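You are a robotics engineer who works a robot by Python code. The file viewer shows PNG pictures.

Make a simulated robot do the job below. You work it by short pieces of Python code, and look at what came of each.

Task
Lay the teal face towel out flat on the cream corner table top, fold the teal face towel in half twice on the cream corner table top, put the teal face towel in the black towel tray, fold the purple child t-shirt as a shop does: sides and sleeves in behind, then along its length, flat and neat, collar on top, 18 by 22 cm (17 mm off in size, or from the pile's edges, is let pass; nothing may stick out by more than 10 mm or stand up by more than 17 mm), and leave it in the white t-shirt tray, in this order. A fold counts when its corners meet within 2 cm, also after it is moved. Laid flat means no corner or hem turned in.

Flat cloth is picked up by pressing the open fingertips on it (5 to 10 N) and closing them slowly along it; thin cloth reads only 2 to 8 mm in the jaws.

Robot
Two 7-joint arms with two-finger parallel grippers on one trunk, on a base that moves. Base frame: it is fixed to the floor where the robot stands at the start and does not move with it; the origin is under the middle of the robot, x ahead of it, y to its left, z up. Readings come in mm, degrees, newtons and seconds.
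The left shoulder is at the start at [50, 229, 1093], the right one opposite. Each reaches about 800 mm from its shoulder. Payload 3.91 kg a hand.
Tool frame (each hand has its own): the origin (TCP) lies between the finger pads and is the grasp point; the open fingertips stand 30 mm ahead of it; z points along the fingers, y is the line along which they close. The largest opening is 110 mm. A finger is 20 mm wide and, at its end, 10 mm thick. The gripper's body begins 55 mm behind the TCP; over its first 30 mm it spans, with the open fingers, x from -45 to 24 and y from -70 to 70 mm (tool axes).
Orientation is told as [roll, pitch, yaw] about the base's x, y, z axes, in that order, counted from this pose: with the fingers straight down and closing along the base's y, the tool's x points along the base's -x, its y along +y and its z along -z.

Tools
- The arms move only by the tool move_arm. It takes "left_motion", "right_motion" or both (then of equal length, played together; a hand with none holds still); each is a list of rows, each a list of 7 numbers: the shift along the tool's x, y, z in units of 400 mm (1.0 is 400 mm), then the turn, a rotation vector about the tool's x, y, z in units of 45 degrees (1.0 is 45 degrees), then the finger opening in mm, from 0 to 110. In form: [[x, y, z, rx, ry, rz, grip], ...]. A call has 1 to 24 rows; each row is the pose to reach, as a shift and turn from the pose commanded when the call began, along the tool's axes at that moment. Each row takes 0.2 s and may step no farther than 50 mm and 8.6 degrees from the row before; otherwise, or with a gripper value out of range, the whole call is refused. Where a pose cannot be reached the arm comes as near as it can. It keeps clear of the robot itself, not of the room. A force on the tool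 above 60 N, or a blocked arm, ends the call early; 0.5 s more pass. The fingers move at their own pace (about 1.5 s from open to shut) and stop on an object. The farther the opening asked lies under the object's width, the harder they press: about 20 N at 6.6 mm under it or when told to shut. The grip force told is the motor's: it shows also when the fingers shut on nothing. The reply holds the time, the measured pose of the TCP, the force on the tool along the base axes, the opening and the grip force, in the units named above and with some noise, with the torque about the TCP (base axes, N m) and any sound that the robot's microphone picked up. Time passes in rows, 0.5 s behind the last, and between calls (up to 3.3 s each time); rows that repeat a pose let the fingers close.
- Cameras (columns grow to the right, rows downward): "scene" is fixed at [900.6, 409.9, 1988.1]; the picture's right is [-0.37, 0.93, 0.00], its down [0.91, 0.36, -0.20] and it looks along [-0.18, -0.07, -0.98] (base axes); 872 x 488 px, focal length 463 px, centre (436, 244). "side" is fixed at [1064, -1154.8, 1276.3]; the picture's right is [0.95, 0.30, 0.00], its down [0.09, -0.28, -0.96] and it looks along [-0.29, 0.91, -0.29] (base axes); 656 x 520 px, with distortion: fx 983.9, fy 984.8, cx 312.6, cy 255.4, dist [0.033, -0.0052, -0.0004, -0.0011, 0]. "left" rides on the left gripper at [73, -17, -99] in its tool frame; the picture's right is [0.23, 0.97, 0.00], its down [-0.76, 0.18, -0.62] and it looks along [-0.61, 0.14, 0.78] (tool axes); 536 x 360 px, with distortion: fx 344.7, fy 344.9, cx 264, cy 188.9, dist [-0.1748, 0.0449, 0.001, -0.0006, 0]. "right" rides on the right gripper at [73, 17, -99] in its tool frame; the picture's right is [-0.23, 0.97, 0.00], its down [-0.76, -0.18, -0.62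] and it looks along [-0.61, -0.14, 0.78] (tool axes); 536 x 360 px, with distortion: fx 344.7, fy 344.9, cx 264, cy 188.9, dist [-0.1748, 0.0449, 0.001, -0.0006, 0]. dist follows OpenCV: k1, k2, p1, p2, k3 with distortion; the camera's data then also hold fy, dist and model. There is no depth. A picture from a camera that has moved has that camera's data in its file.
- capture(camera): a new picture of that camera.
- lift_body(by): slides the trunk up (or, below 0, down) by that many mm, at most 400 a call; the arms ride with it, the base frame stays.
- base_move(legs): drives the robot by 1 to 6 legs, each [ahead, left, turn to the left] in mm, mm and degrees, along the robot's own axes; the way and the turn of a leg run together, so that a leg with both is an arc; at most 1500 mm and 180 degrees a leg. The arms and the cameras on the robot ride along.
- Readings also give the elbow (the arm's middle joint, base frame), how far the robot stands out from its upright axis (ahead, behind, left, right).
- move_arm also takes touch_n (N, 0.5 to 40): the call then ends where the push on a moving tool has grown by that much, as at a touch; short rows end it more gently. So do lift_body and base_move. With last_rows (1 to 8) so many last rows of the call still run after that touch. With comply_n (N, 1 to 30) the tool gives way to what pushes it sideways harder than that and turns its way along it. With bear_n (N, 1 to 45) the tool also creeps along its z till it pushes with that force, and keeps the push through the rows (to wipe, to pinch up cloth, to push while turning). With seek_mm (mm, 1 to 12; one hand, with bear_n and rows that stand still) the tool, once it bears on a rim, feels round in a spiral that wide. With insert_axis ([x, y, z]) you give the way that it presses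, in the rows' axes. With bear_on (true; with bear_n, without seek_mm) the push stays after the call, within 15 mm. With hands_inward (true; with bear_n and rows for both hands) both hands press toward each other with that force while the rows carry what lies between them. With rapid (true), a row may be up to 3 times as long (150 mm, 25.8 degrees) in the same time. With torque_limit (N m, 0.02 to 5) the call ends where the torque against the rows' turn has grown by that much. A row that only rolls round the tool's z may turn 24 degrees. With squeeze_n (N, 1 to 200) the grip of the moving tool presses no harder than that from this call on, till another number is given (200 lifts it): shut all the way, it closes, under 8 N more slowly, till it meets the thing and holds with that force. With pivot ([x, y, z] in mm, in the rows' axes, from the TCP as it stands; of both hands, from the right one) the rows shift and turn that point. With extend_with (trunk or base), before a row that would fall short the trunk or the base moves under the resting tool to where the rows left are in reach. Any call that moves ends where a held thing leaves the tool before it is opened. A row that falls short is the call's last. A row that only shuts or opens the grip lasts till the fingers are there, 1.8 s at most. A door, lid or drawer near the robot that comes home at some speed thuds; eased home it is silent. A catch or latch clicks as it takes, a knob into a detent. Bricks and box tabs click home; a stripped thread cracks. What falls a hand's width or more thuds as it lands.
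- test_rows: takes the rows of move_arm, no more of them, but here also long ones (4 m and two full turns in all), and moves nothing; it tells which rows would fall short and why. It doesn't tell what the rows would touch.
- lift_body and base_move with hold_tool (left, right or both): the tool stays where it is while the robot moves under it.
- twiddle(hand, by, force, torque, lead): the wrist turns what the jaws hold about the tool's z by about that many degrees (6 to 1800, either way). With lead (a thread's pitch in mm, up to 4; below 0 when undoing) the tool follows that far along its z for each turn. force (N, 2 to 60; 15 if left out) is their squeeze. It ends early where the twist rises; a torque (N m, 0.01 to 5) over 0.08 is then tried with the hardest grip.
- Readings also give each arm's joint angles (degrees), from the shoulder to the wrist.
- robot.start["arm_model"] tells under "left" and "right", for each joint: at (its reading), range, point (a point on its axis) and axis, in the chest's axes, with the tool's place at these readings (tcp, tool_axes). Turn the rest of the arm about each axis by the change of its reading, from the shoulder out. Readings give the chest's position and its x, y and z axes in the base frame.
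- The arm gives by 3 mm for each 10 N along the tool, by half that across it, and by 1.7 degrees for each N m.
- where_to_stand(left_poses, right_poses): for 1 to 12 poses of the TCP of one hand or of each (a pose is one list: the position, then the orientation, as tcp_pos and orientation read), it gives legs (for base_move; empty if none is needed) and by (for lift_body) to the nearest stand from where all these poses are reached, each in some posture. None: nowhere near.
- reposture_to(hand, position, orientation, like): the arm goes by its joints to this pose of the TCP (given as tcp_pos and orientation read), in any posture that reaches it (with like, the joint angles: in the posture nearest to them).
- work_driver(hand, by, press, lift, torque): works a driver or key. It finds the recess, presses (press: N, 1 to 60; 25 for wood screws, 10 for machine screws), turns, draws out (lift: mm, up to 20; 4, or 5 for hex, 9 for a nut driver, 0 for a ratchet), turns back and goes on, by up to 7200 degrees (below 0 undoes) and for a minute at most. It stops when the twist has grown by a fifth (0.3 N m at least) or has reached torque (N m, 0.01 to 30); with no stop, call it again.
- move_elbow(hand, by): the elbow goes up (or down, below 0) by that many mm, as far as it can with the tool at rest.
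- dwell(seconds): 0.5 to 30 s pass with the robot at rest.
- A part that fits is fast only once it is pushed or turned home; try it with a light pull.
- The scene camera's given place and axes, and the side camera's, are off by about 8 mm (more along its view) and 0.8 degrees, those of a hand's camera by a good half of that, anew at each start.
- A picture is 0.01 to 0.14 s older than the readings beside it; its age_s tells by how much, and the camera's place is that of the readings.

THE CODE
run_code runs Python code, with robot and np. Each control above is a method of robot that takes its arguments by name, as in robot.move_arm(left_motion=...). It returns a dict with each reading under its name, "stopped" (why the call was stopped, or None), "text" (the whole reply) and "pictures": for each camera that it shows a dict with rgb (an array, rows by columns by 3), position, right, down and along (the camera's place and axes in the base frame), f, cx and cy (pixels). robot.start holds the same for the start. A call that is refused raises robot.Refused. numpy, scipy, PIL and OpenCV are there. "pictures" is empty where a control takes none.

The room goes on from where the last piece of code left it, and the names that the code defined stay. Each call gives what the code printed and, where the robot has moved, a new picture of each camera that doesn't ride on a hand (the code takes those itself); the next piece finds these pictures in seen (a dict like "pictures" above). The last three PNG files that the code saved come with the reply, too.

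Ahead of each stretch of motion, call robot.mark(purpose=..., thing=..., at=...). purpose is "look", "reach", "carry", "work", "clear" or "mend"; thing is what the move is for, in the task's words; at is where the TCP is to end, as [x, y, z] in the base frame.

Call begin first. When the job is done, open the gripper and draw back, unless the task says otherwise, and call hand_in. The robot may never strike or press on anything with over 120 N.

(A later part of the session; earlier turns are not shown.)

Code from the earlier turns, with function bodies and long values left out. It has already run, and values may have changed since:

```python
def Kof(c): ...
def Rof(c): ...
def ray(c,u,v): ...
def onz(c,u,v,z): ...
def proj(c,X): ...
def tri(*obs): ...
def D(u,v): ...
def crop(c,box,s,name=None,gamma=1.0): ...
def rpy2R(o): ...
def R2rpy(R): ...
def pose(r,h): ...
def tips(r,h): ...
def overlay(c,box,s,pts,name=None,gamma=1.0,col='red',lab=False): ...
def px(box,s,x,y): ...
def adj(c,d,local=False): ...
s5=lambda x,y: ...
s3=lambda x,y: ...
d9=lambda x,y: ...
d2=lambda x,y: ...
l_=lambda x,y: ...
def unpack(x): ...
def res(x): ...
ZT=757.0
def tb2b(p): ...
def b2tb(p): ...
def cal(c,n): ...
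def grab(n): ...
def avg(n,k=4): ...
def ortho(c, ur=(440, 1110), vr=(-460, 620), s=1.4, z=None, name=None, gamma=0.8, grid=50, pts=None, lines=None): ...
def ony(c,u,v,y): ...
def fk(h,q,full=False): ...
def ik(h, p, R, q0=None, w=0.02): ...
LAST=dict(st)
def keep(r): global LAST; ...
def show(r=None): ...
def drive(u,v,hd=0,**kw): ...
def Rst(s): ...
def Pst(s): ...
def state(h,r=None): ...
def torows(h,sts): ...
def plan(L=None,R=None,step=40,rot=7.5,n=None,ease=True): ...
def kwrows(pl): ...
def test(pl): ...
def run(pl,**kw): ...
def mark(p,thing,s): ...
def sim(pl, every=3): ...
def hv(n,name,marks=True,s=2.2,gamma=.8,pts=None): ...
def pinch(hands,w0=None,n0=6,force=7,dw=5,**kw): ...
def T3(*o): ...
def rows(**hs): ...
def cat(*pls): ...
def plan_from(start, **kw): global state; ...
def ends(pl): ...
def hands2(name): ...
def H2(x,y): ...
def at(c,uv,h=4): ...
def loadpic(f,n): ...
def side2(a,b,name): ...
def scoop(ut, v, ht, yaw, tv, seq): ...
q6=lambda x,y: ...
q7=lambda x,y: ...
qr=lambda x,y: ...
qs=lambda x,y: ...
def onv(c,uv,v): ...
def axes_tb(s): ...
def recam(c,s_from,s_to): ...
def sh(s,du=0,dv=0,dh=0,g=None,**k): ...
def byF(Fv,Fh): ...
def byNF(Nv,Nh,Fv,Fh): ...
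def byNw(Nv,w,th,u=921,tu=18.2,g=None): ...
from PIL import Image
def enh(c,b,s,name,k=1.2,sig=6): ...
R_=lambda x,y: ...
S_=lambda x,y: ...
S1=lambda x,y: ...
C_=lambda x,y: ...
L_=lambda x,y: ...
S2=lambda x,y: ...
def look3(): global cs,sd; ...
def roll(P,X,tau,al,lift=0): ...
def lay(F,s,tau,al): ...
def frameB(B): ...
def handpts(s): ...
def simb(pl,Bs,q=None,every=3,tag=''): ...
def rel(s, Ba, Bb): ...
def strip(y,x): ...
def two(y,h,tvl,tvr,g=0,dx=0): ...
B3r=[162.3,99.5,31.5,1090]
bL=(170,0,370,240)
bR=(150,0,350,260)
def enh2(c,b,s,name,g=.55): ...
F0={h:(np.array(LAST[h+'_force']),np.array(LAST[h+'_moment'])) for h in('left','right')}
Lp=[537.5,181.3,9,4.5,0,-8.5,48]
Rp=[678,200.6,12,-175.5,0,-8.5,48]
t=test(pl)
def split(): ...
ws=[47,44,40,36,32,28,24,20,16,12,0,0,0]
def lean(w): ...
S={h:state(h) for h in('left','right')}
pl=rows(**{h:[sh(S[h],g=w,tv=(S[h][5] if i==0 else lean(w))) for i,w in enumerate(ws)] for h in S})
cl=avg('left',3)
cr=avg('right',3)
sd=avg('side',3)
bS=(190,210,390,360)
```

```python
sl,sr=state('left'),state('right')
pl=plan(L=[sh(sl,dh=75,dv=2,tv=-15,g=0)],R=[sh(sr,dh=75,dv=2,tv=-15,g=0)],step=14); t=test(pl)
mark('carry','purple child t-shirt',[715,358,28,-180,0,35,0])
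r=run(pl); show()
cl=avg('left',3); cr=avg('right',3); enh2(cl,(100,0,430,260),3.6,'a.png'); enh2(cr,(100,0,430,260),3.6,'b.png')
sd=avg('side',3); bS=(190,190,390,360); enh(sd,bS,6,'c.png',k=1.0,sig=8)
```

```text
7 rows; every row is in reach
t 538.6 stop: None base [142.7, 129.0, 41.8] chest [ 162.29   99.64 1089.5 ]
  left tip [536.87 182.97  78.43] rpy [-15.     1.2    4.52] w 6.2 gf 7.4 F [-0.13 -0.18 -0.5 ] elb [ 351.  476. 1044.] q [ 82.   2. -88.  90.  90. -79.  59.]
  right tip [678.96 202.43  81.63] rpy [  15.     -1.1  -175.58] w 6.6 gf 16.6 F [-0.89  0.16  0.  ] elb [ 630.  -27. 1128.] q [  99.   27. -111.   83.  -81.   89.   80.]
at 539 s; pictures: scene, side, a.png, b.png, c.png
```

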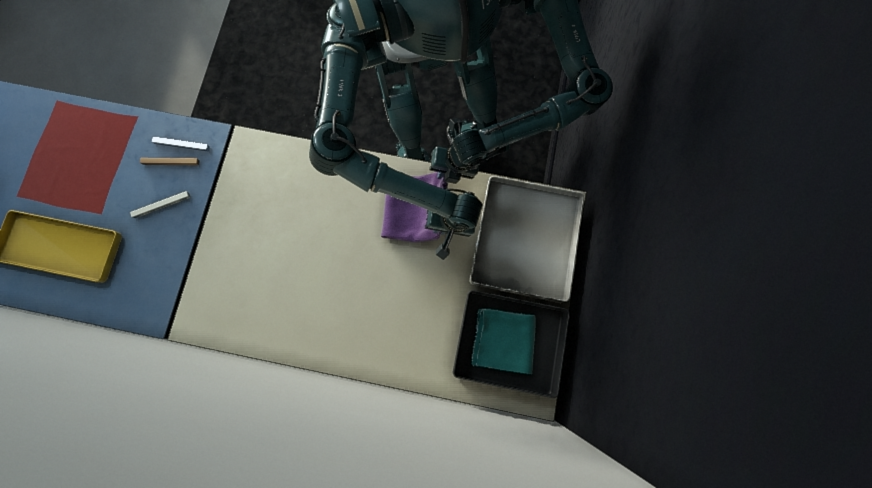

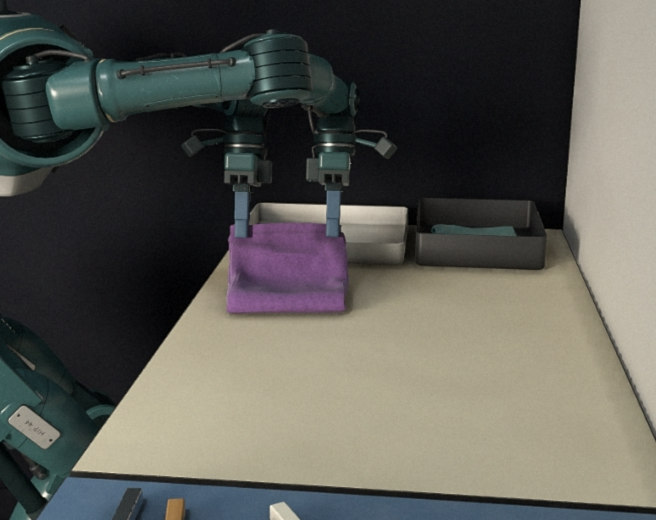

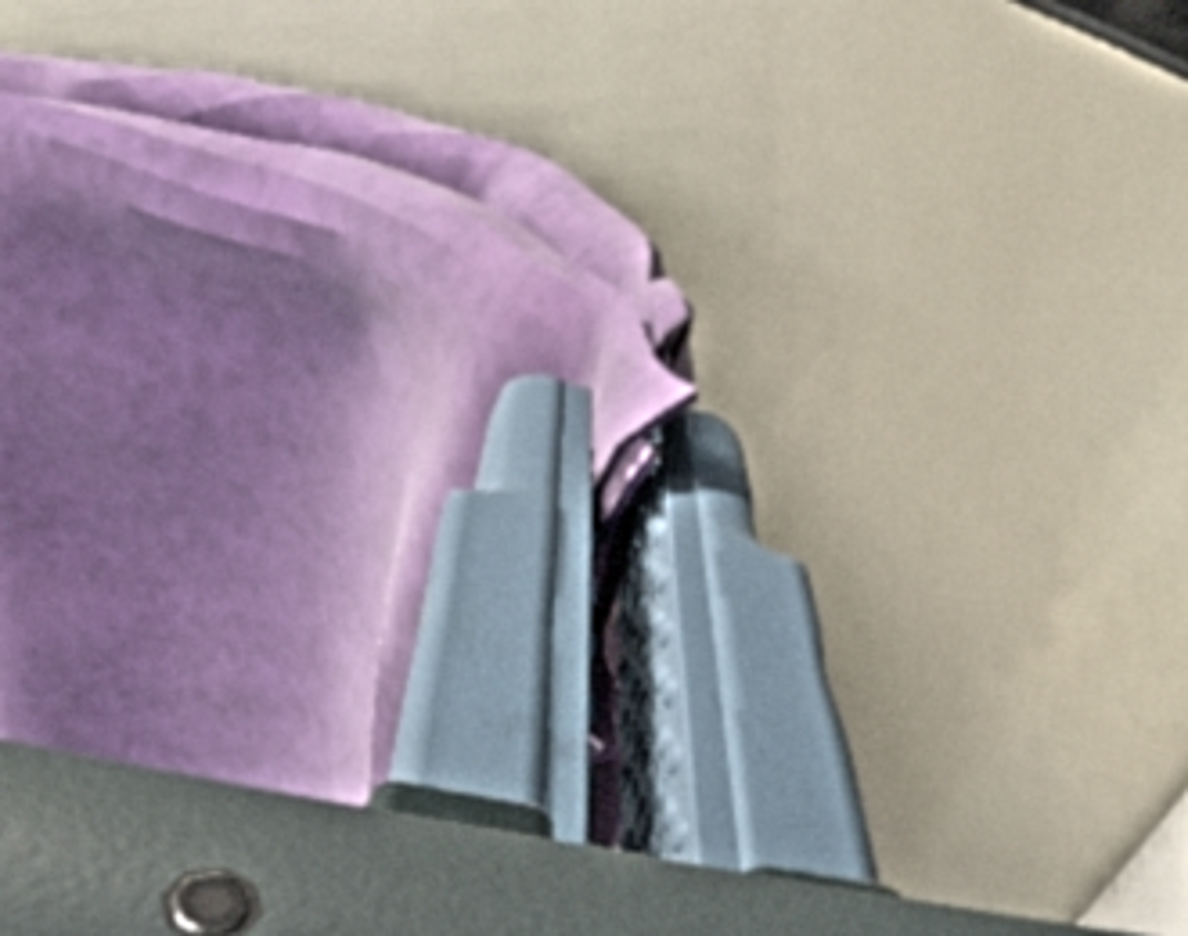

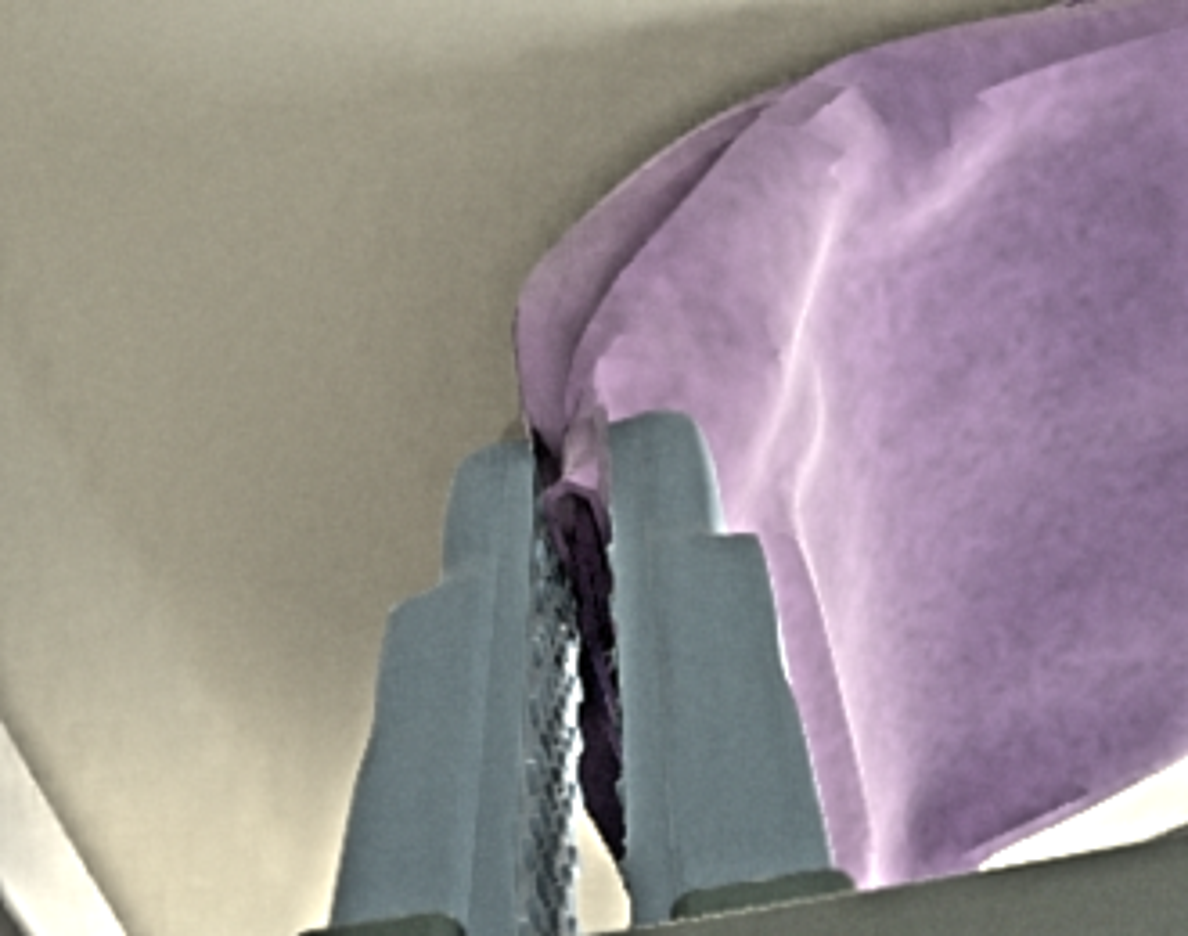

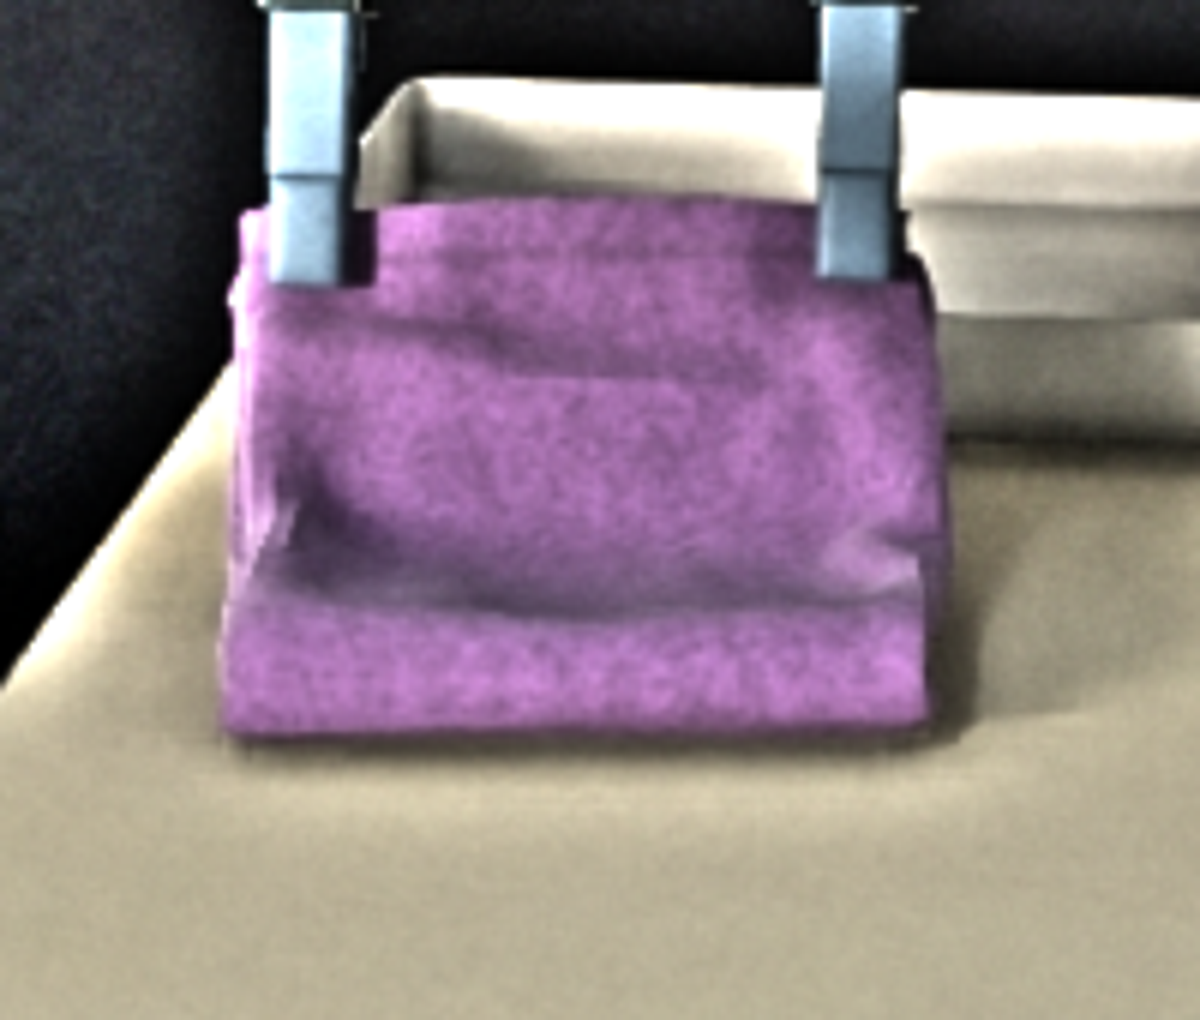

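```python
def pair(u,v,h,tv,th=0,g=0):
    a=np.radians(th); d=np.array([[np.cos(a),-np.sin(a)],[np.sin(a),np.cos(a)]])@[143.2,8.4]
    return [u,v,h,th,0,tv,g],[u+d[0],v+d[1],h+3,-180+th,0,tv,g]
W=[pair(540,200,175,-8,4),pair(550,255,243,0,3),pair(564,360,252,14,1),pair(570,455,240,28),pair(570,495,215,36)]
pT1=plan(L=[w[0] for w in W],R=[w[1] for w in W],step=22)
t=test(pT1); q=simb(pT1,B3r,None,every=4)
```

```text
21 rows; every row is in reach
 0 gap 40  l q[ 83   2 -88  90  91 -80  60] e0 elb[352 475 294] r q[ 100   27 -111   83  -80   90   80] e0 elb[630 -31 376]
 4 gap 40  l q[ 93   0 -83  88  97 -90  61] e0 elb[359 467 350] r q[ 107   30 -105   83  -75   94   79] e0 elb[624 -45 411]
 8 gap 40  l q[ 101    1  -80   82  101 -101   55] e0 elb[351 469 397] r q[ 111   24 -100   73  -72   95   76] e0 elb[615 -22 434]
 12 gap 40  l q[ 105    6  -85   79   95 -107   44] e0 elb[335 486 415] r q[108  16 -97  58 -71  87  73] e0 elb[605  27 425]
 16 gap 40  l q[ 107   10  -92   79   87 -108   34] e0 elb[320 505 421] r q[103   6 -93  43 -71  77  69] e0 elb[589  78 404]
 20 gap 38  l q[ 106   13 -101   81   76 -105   31] e0 elb[312 518 411] r q[ 96   0 -90  36 -71  62  64] e0 elb[578 107 368]
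 min gap 38, left elbow v max 518, err 0
at 539 s; pictures: scene, side
```

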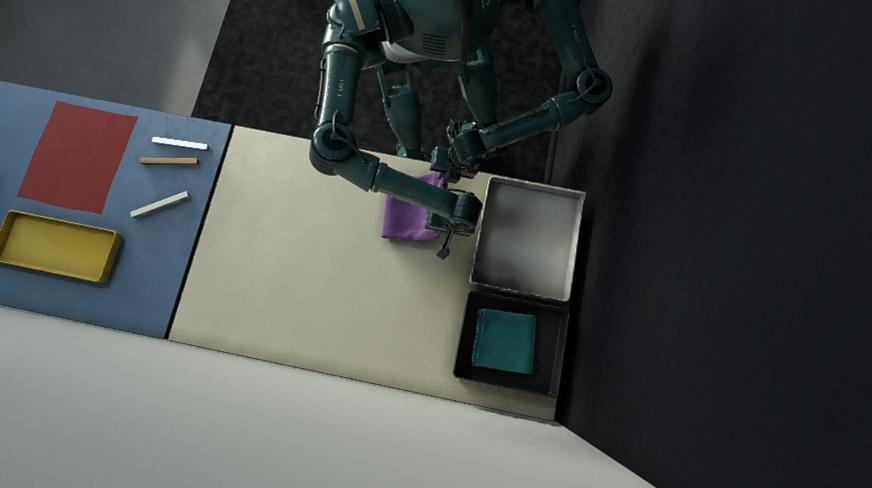

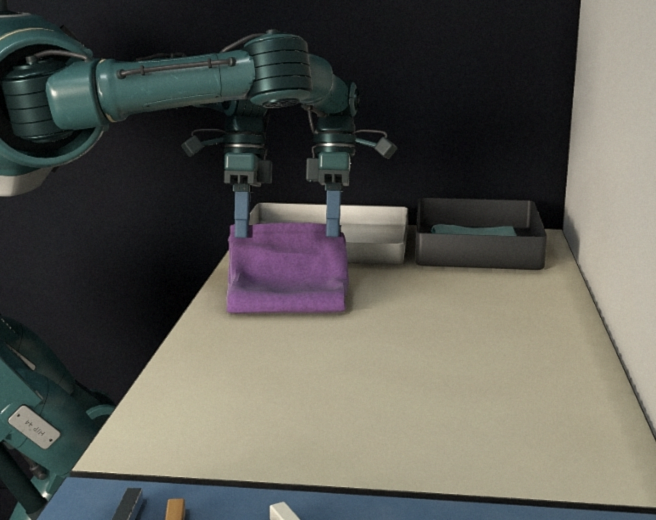

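```python
W=[pair(540,200,175,-8,4),pair(550,255,243,0,3),pair(564,360,252,16,1),pair(570,468,228,34)]
pT1=plan(L=[w[0] for w in W],R=[w[1] for w in W],step=22)
t=test(pT1)
if 'every row' in t['text']:
    r=run(pT1); show(); print(r['stands out'])
    cl=avg('left',3); cr=avg('right',3); enh2(cl,(0,0,536,290),2.4,'a.png',g=.8); enh2(cr,(0,0,536,290),2.4,'b.png',g=.8)
    sd=avg('side',3); bS=(200,40,440,290); enh(sd,bS,4.5,'c.png',k=1.0,sig=8)
```

```text
19 rows; every row is in reach
t 543.2 stop: None base [142.7, 129.0, 41.8] chest [ 162.19   99.66 1089.7 ]
  left tip [571.69 467.17 228.23] rpy [34.    0.2  -0.08] w 5.9 gf 7.2 F [-0.65 -0.8   0.1 ] elb [ 316.  498. 1199.] q [ 112.    9. -106.   80.   86. -102.   33.]
  right tip [712.75 476.18 230.33] rpy [-34.     0.1  179.72] w 6.6 gf 17.0 F [0.56 1.42 0.7 ] elb [ 595.   79. 1134.] q [ 98.   7. -90.  45. -74.  64.  69.]
[700.0, 300.0, 320.0, 310.0]
at 545 s; pictures: scene, side, a.png, b.png, c.png
```

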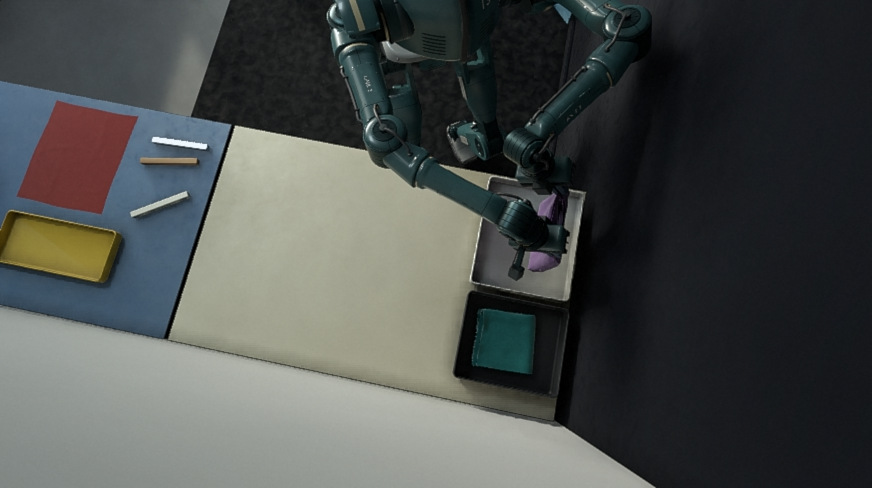

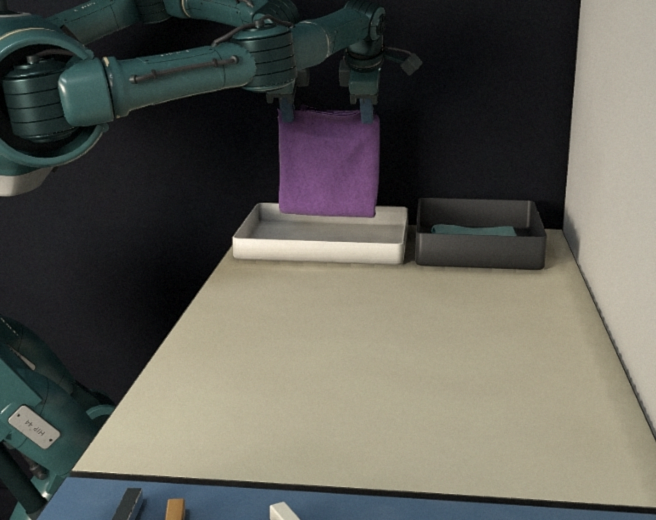

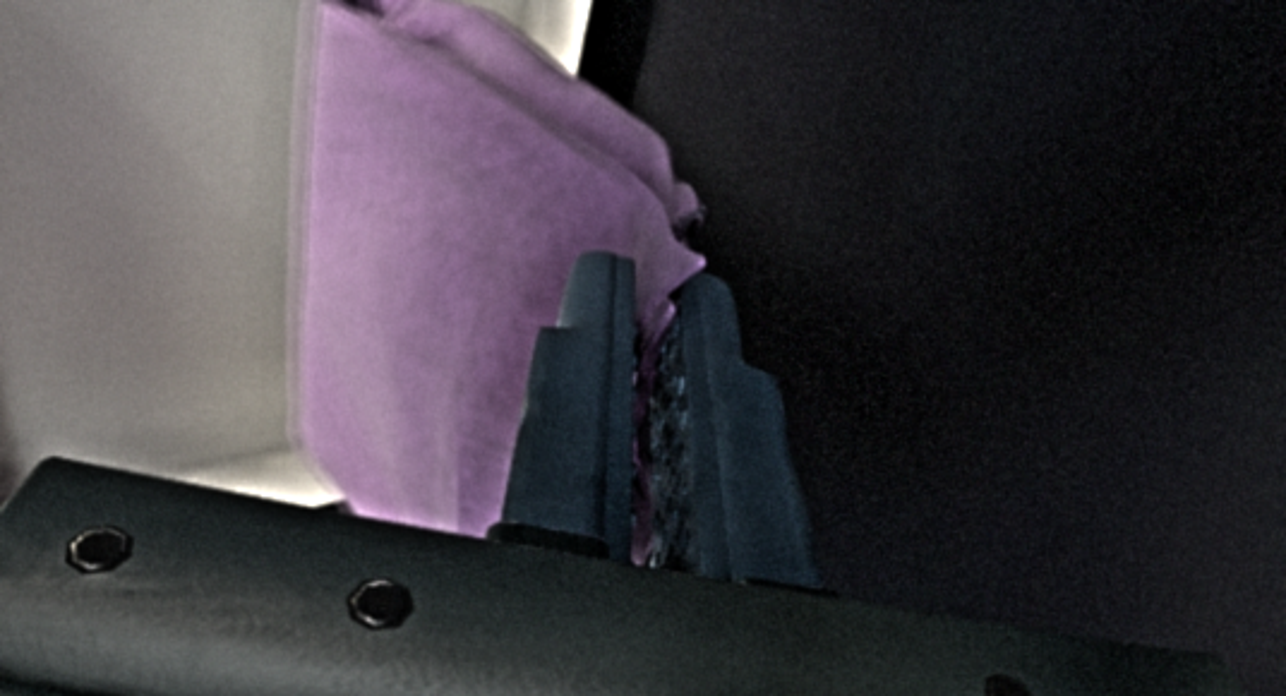

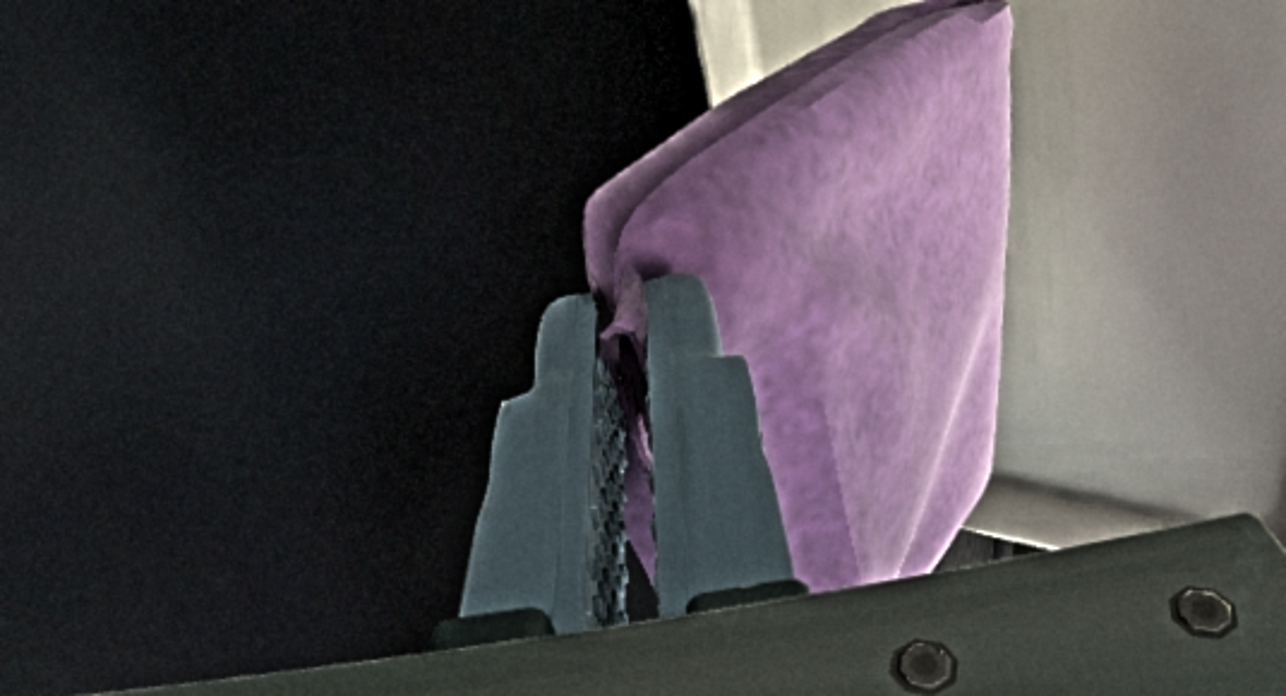

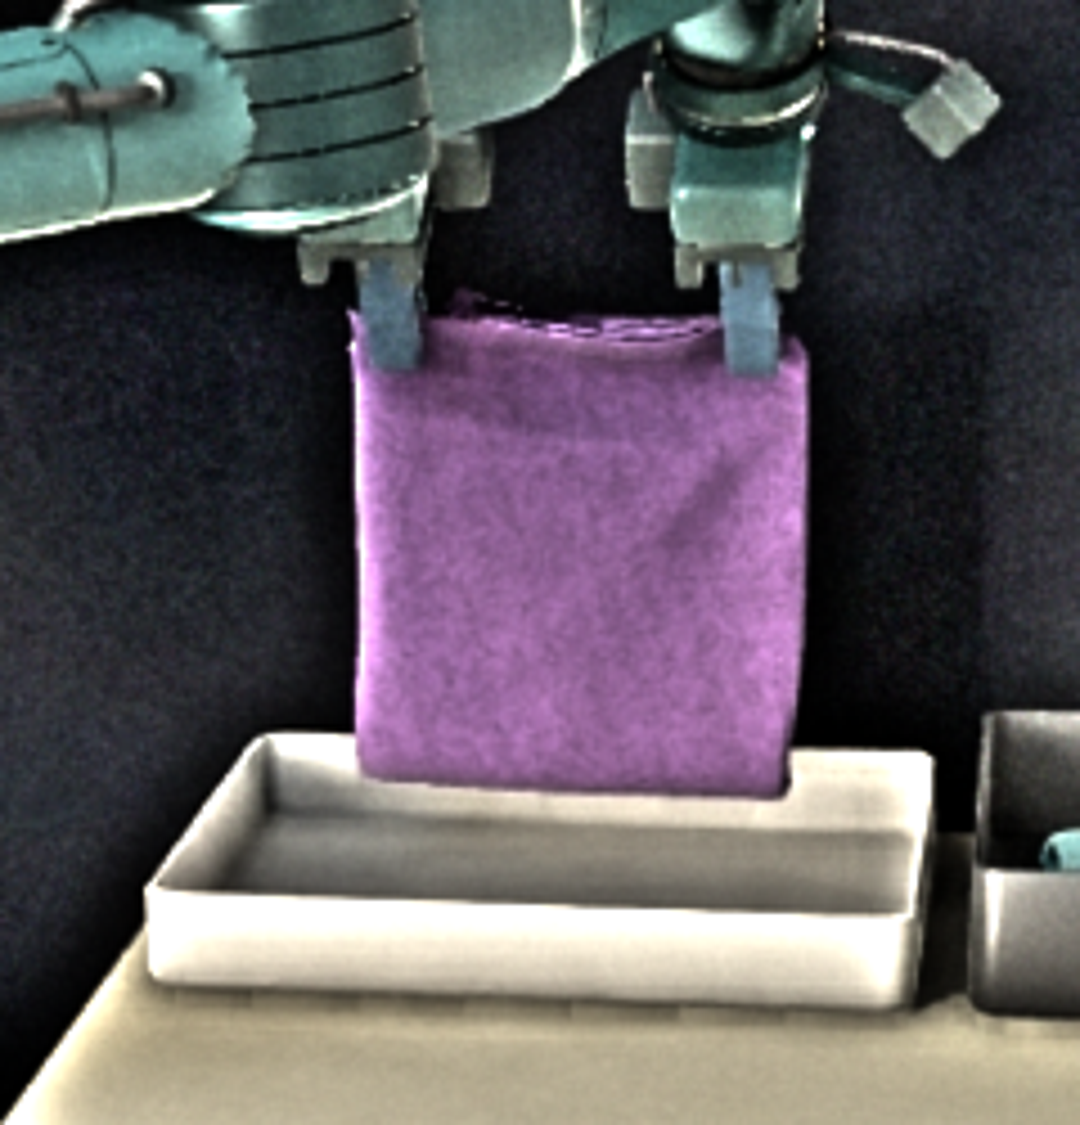

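```python
cl=grab('left'); cr=grab('right'); sd=avg('side',2); cs=avg('scene',4)
print('near bottom',T3((sd,*px(bS,4.5,360,772)),(cl,*px((0,0),2.4,322,5))))
print('far bottom',T3((sd,*px(bS,4.5,788,790)),(cr,*px((0,0),2.4,1008,5))))
print([onv(sd,px(bS,4.5,570,789),v).round() for v in (465,480,495)])
ortho(cs,(470,830),(280,600),3,z=ZT+40,name='c.png')
enh2(cl,(0,0,536,290),2.4,'a.png',g=.8)
```

```text
near bottom (array([557.82, 457.53,  54.14]), [3.6, 3.6])
far bottom (array([728.94, 453.44,  52.58]), [5.2, 5.2])
[array([642., 465.,  46.]), array([640., 480.,  42.]), array([639., 495.,  38.])]
at 545 s; pictures: c.png, a.png
```

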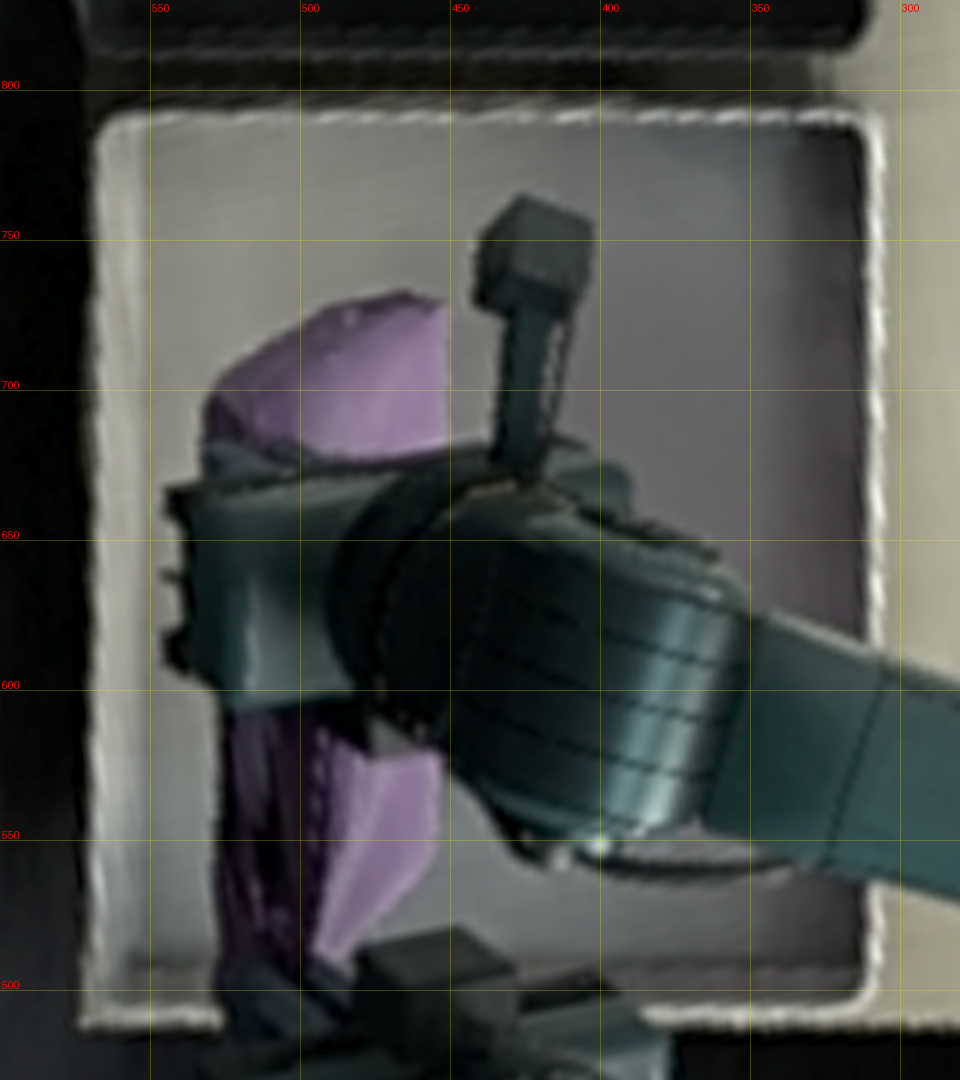

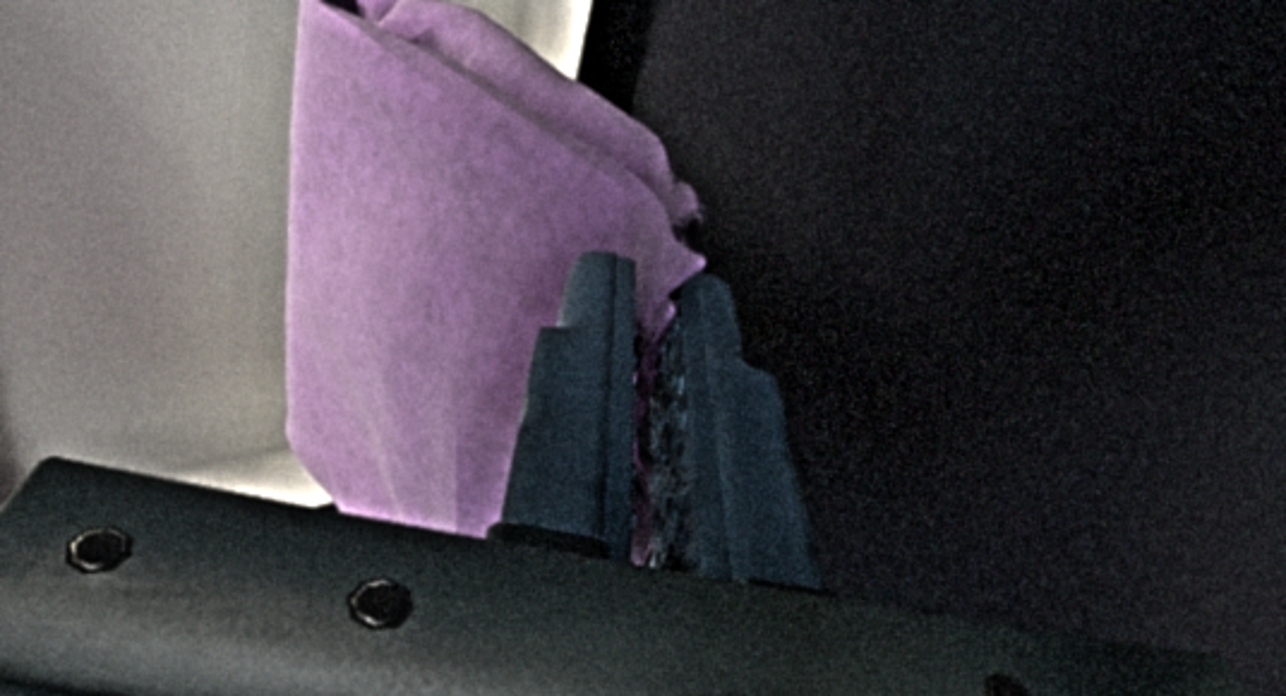

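```python
W=[pair(569,515,214,44),pair(568,546,188,51)]
pT2=plan(L=[w[0] for w in W],R=[w[1] for w in W],step=12)
t=test(pT2); q=simb(pT2,B3r,None,every=4)
```

```text
9 rows; every row is in reach
 0 gap 37  l q[ 112    9 -107   80   85 -102   33] e0 elb[315 499 443] r q[ 98   6 -89  44 -73  63  68] e0 elb[593  81 374]
 4 gap 40  l q[ 111   10 -113   82   77 -101   34] e0 elb[313 505 438] r q[ 93   2 -86  39 -73  54  63] e0 elb[584 100 349]
 8 gap 37  l q[ 109   10 -118   82   71  -99   36] e0 elb[316 507 424] r q[ 88  -2 -83  34 -71  46  56] e0 elb[573 116 323]
 min gap 37, left elbow v max 507, err 0
at 545 s; pictures: scene, side
```

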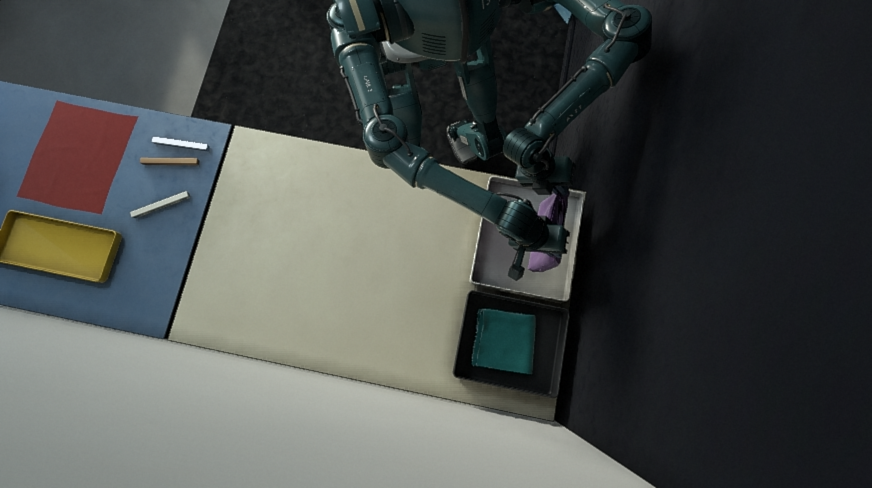

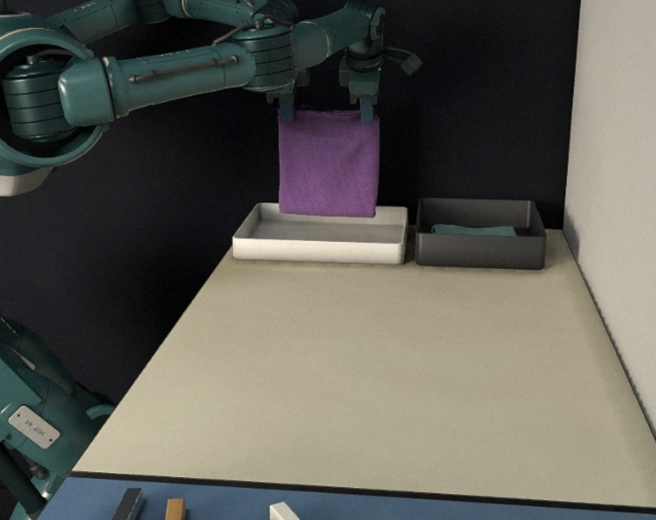

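```python
mark('carry','purple child t-shirt',W[-1][1])
r=run(pT2); show()
cl=grab('left'); cr=grab('right'); enh2(cl,(0,0,536,290),2.4,'a.png',g=.8)
sd=avg('side',3); bS=(200,40,440,290); enh(sd,bS,4.5,'b.png',k=1.0,sig=8)
cs=avg('scene',3); ortho(cs,(470,830),(280,640),3,z=ZT+12,name='c.png')
```

```text
t 547.0 stop: None base [142.7, 129.0, 41.8] chest [ 162.21   99.75 1089.6 ]
  left tip [567.85 546.13 188.46] rpy [51.1  -0.2  -0.18] w 5.9 gf 7.0 F [-0.65 -0.8  -0.1 ] elb [ 315.  509. 1179.] q [ 108.   11. -117.   82.   70. -100.   36.]
  right tip [710.72 554.43 191.04] rpy [ -50.8    -0.1  -179.88] w 6.6 gf 16.1 F [0.83 1.78 0.8 ] elb [ 574.  117. 1080.] q [ 88.  -1. -83.  34. -72.  46.  57.]
at 547 s; pictures: scene, side, a.png, b.png, c.png
```

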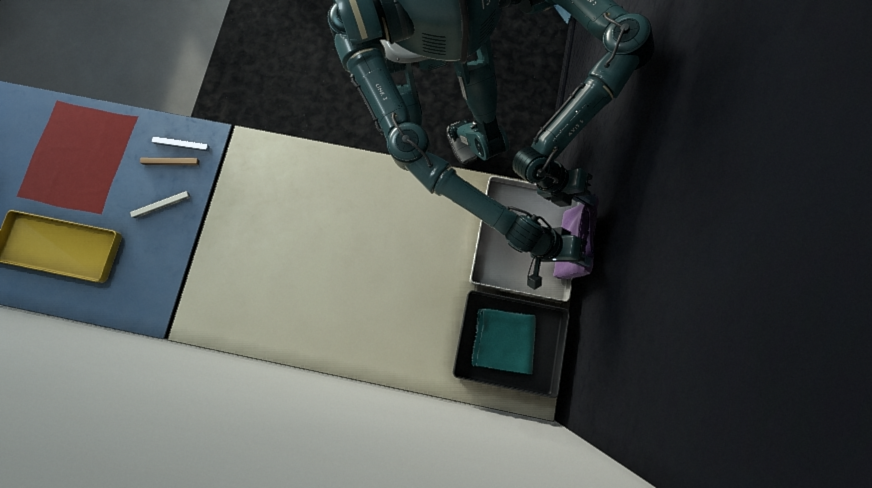

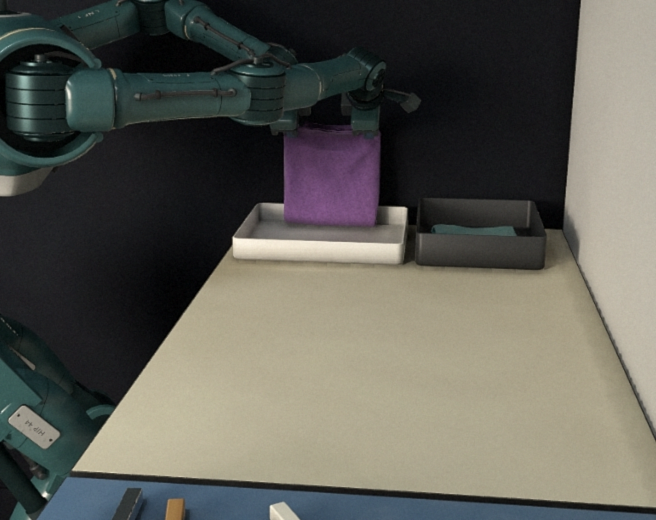

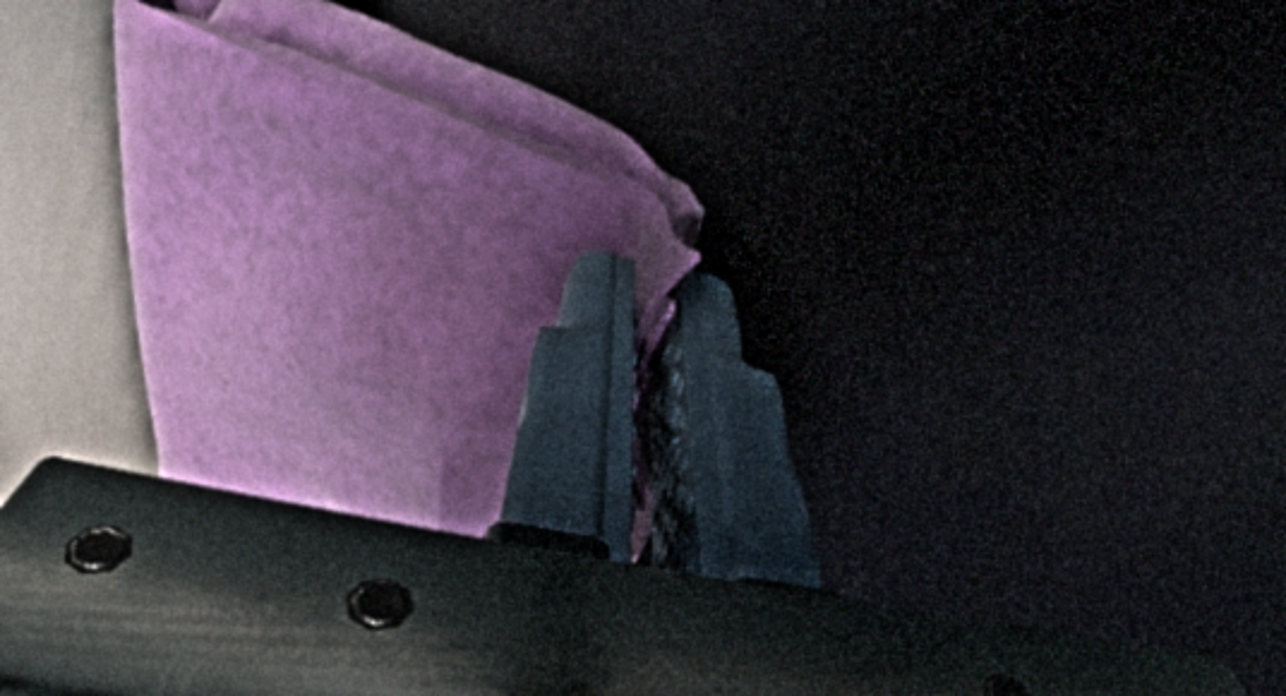

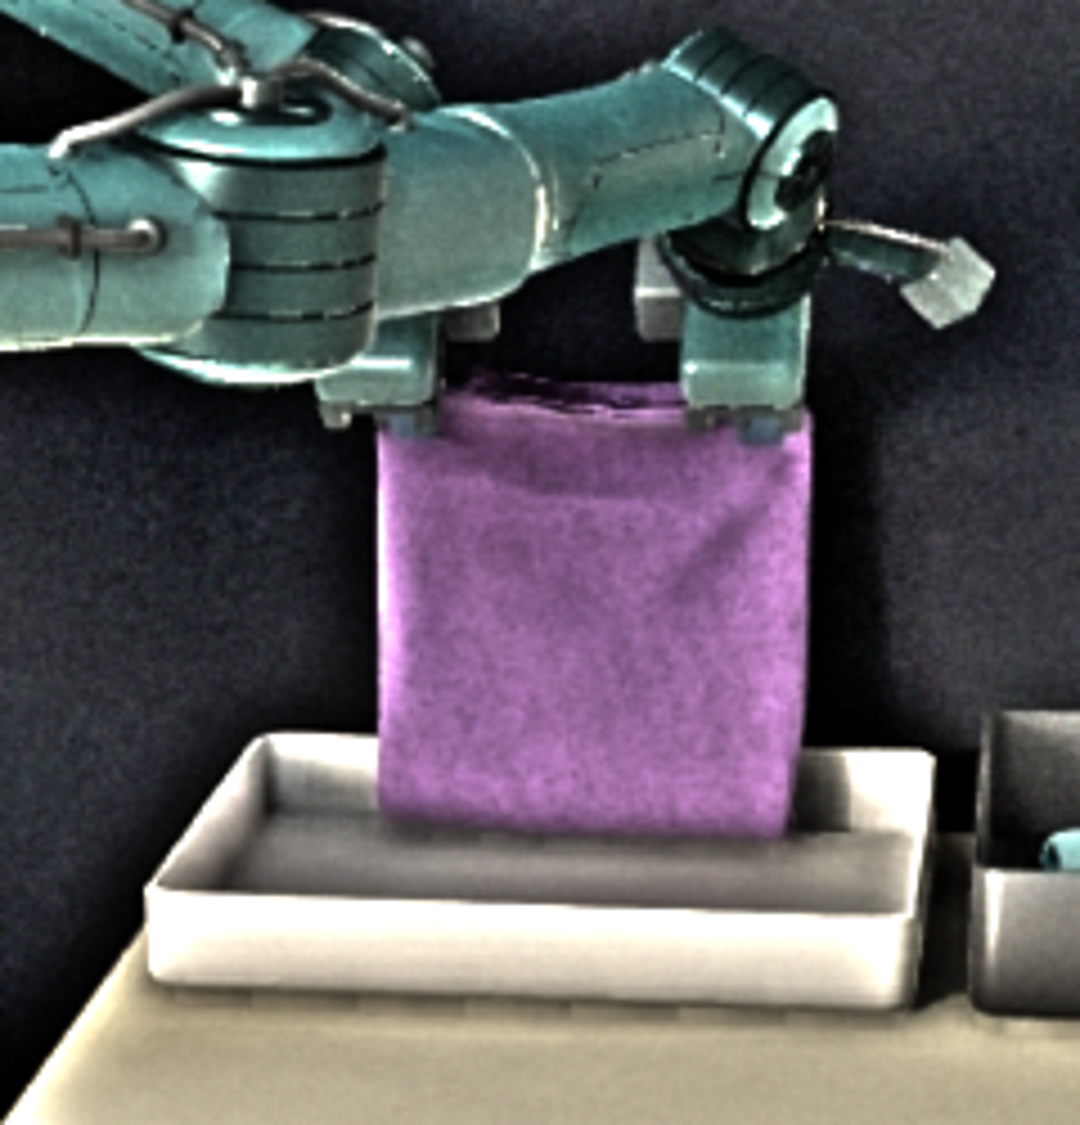

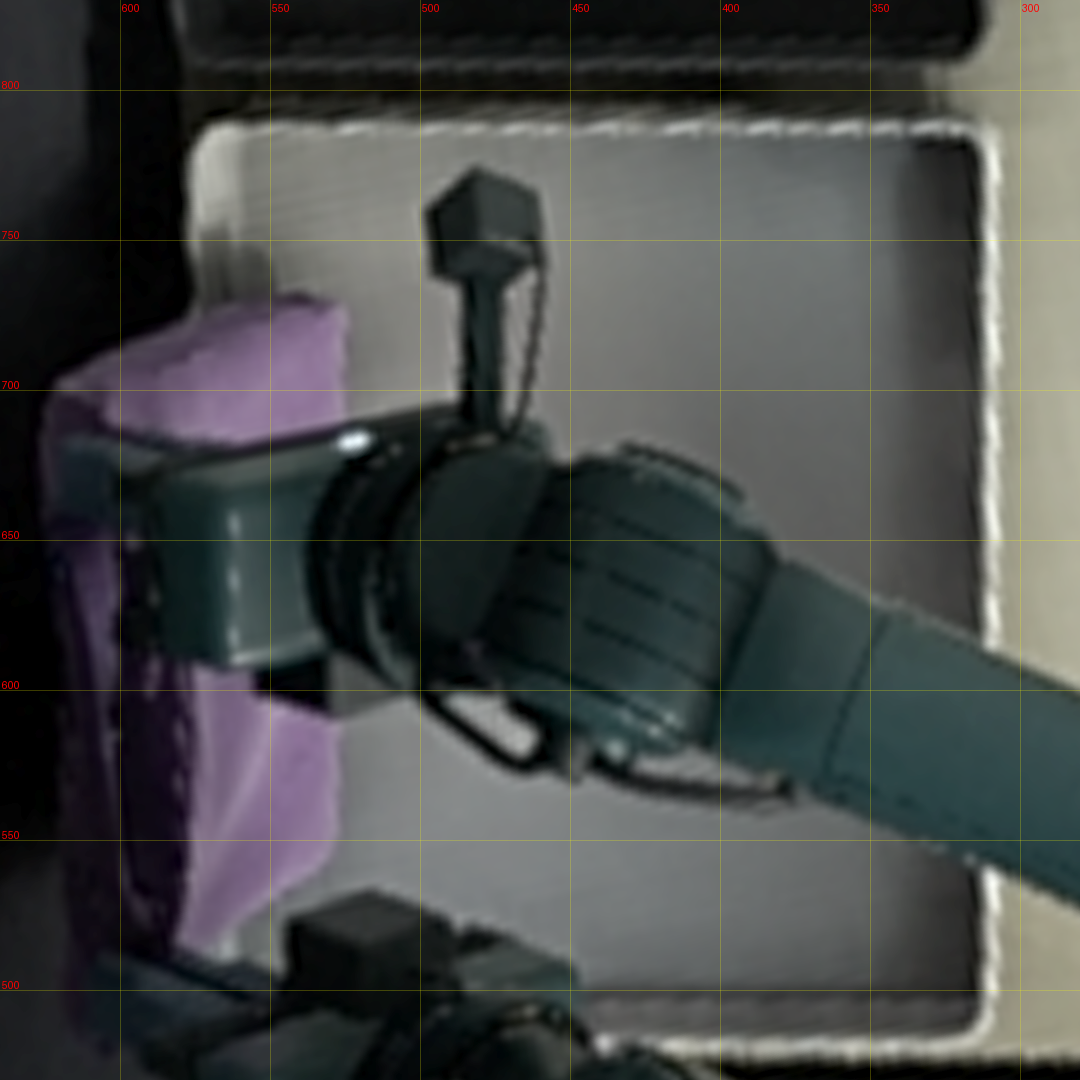

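```python
print(state('left'), state('right'))
```

```text
[567.85 546.13 188.46  -0.08   0.3   51.1    0.  ] [ 710.72  554.43  191.04 -179.93   -0.18   50.8     0.  ]
at 547 s; pictures: none, as the robot has not moved
```

```python
sc=grab('scene'); sd=grab('side')
ortho(sc,(430,860),(230,650),2.2,z=ZT+10,name='a.png')
Image.fromarray(sd['rgb']).resize((1312,1040),Image.BICUBIC).save('b.png')
wp=[pair(568,530,172,50),pair(568,490,148,48),pair(568,440,103,46),pair(568,405,60,45)]
pl=plan(L=[w[0] for w in wp],R=[w[1] for w in wp],step=15)
print(len(pl['left'])); print(test(pl)['text'][:400]); simb(pl,B3r,None,every=3)
```

```text
14
14 rows; every row is in reach
every row is in reach
 0 gap 39  l q[ 108   10 -117   83   70 -100   37] e0 elb[318 508 419] r q[ 87   0 -84  36 -72  46  57] e0 elb[577 110 320]
 3 gap 40  l q[ 105    7 -116   83   72 -101   41] e0 elb[332 495 405] r q[ 86   9 -87  50 -75  43  64] e0 elb[602  68 312]
 6 gap 40  l q[ 102    3 -116   82   73 -101   45] e0 elb[346 479 389] r q[ 85  16 -90  60 -78  41  68] e0 elb[617  31 305]
 9 gap 40  l q[  98   -1 -116   81   73 -101   49] e0 elb[360 462 369] r q[ 83  22 -92  67 -79  39  69] e0 elb[624   2 294]
 12 gap 40  l q[  94   -5 -117   78   72 -100   52] e0 elb[371 443 346] r q[ 80  26 -93  71 -81  36  68] e0 elb[627 -21 281]
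 13 gap 40  l q[  93   -6 -117   77   72 -100   52] e0 elb[372 439 342] r q[ 79  26 -94  71 -81  36  68] e0 elb[627 -25 278]
 min gap 39, left elbow v max 508, err 0
at 547 s; pictures: scene, side, a.png, b.png
```

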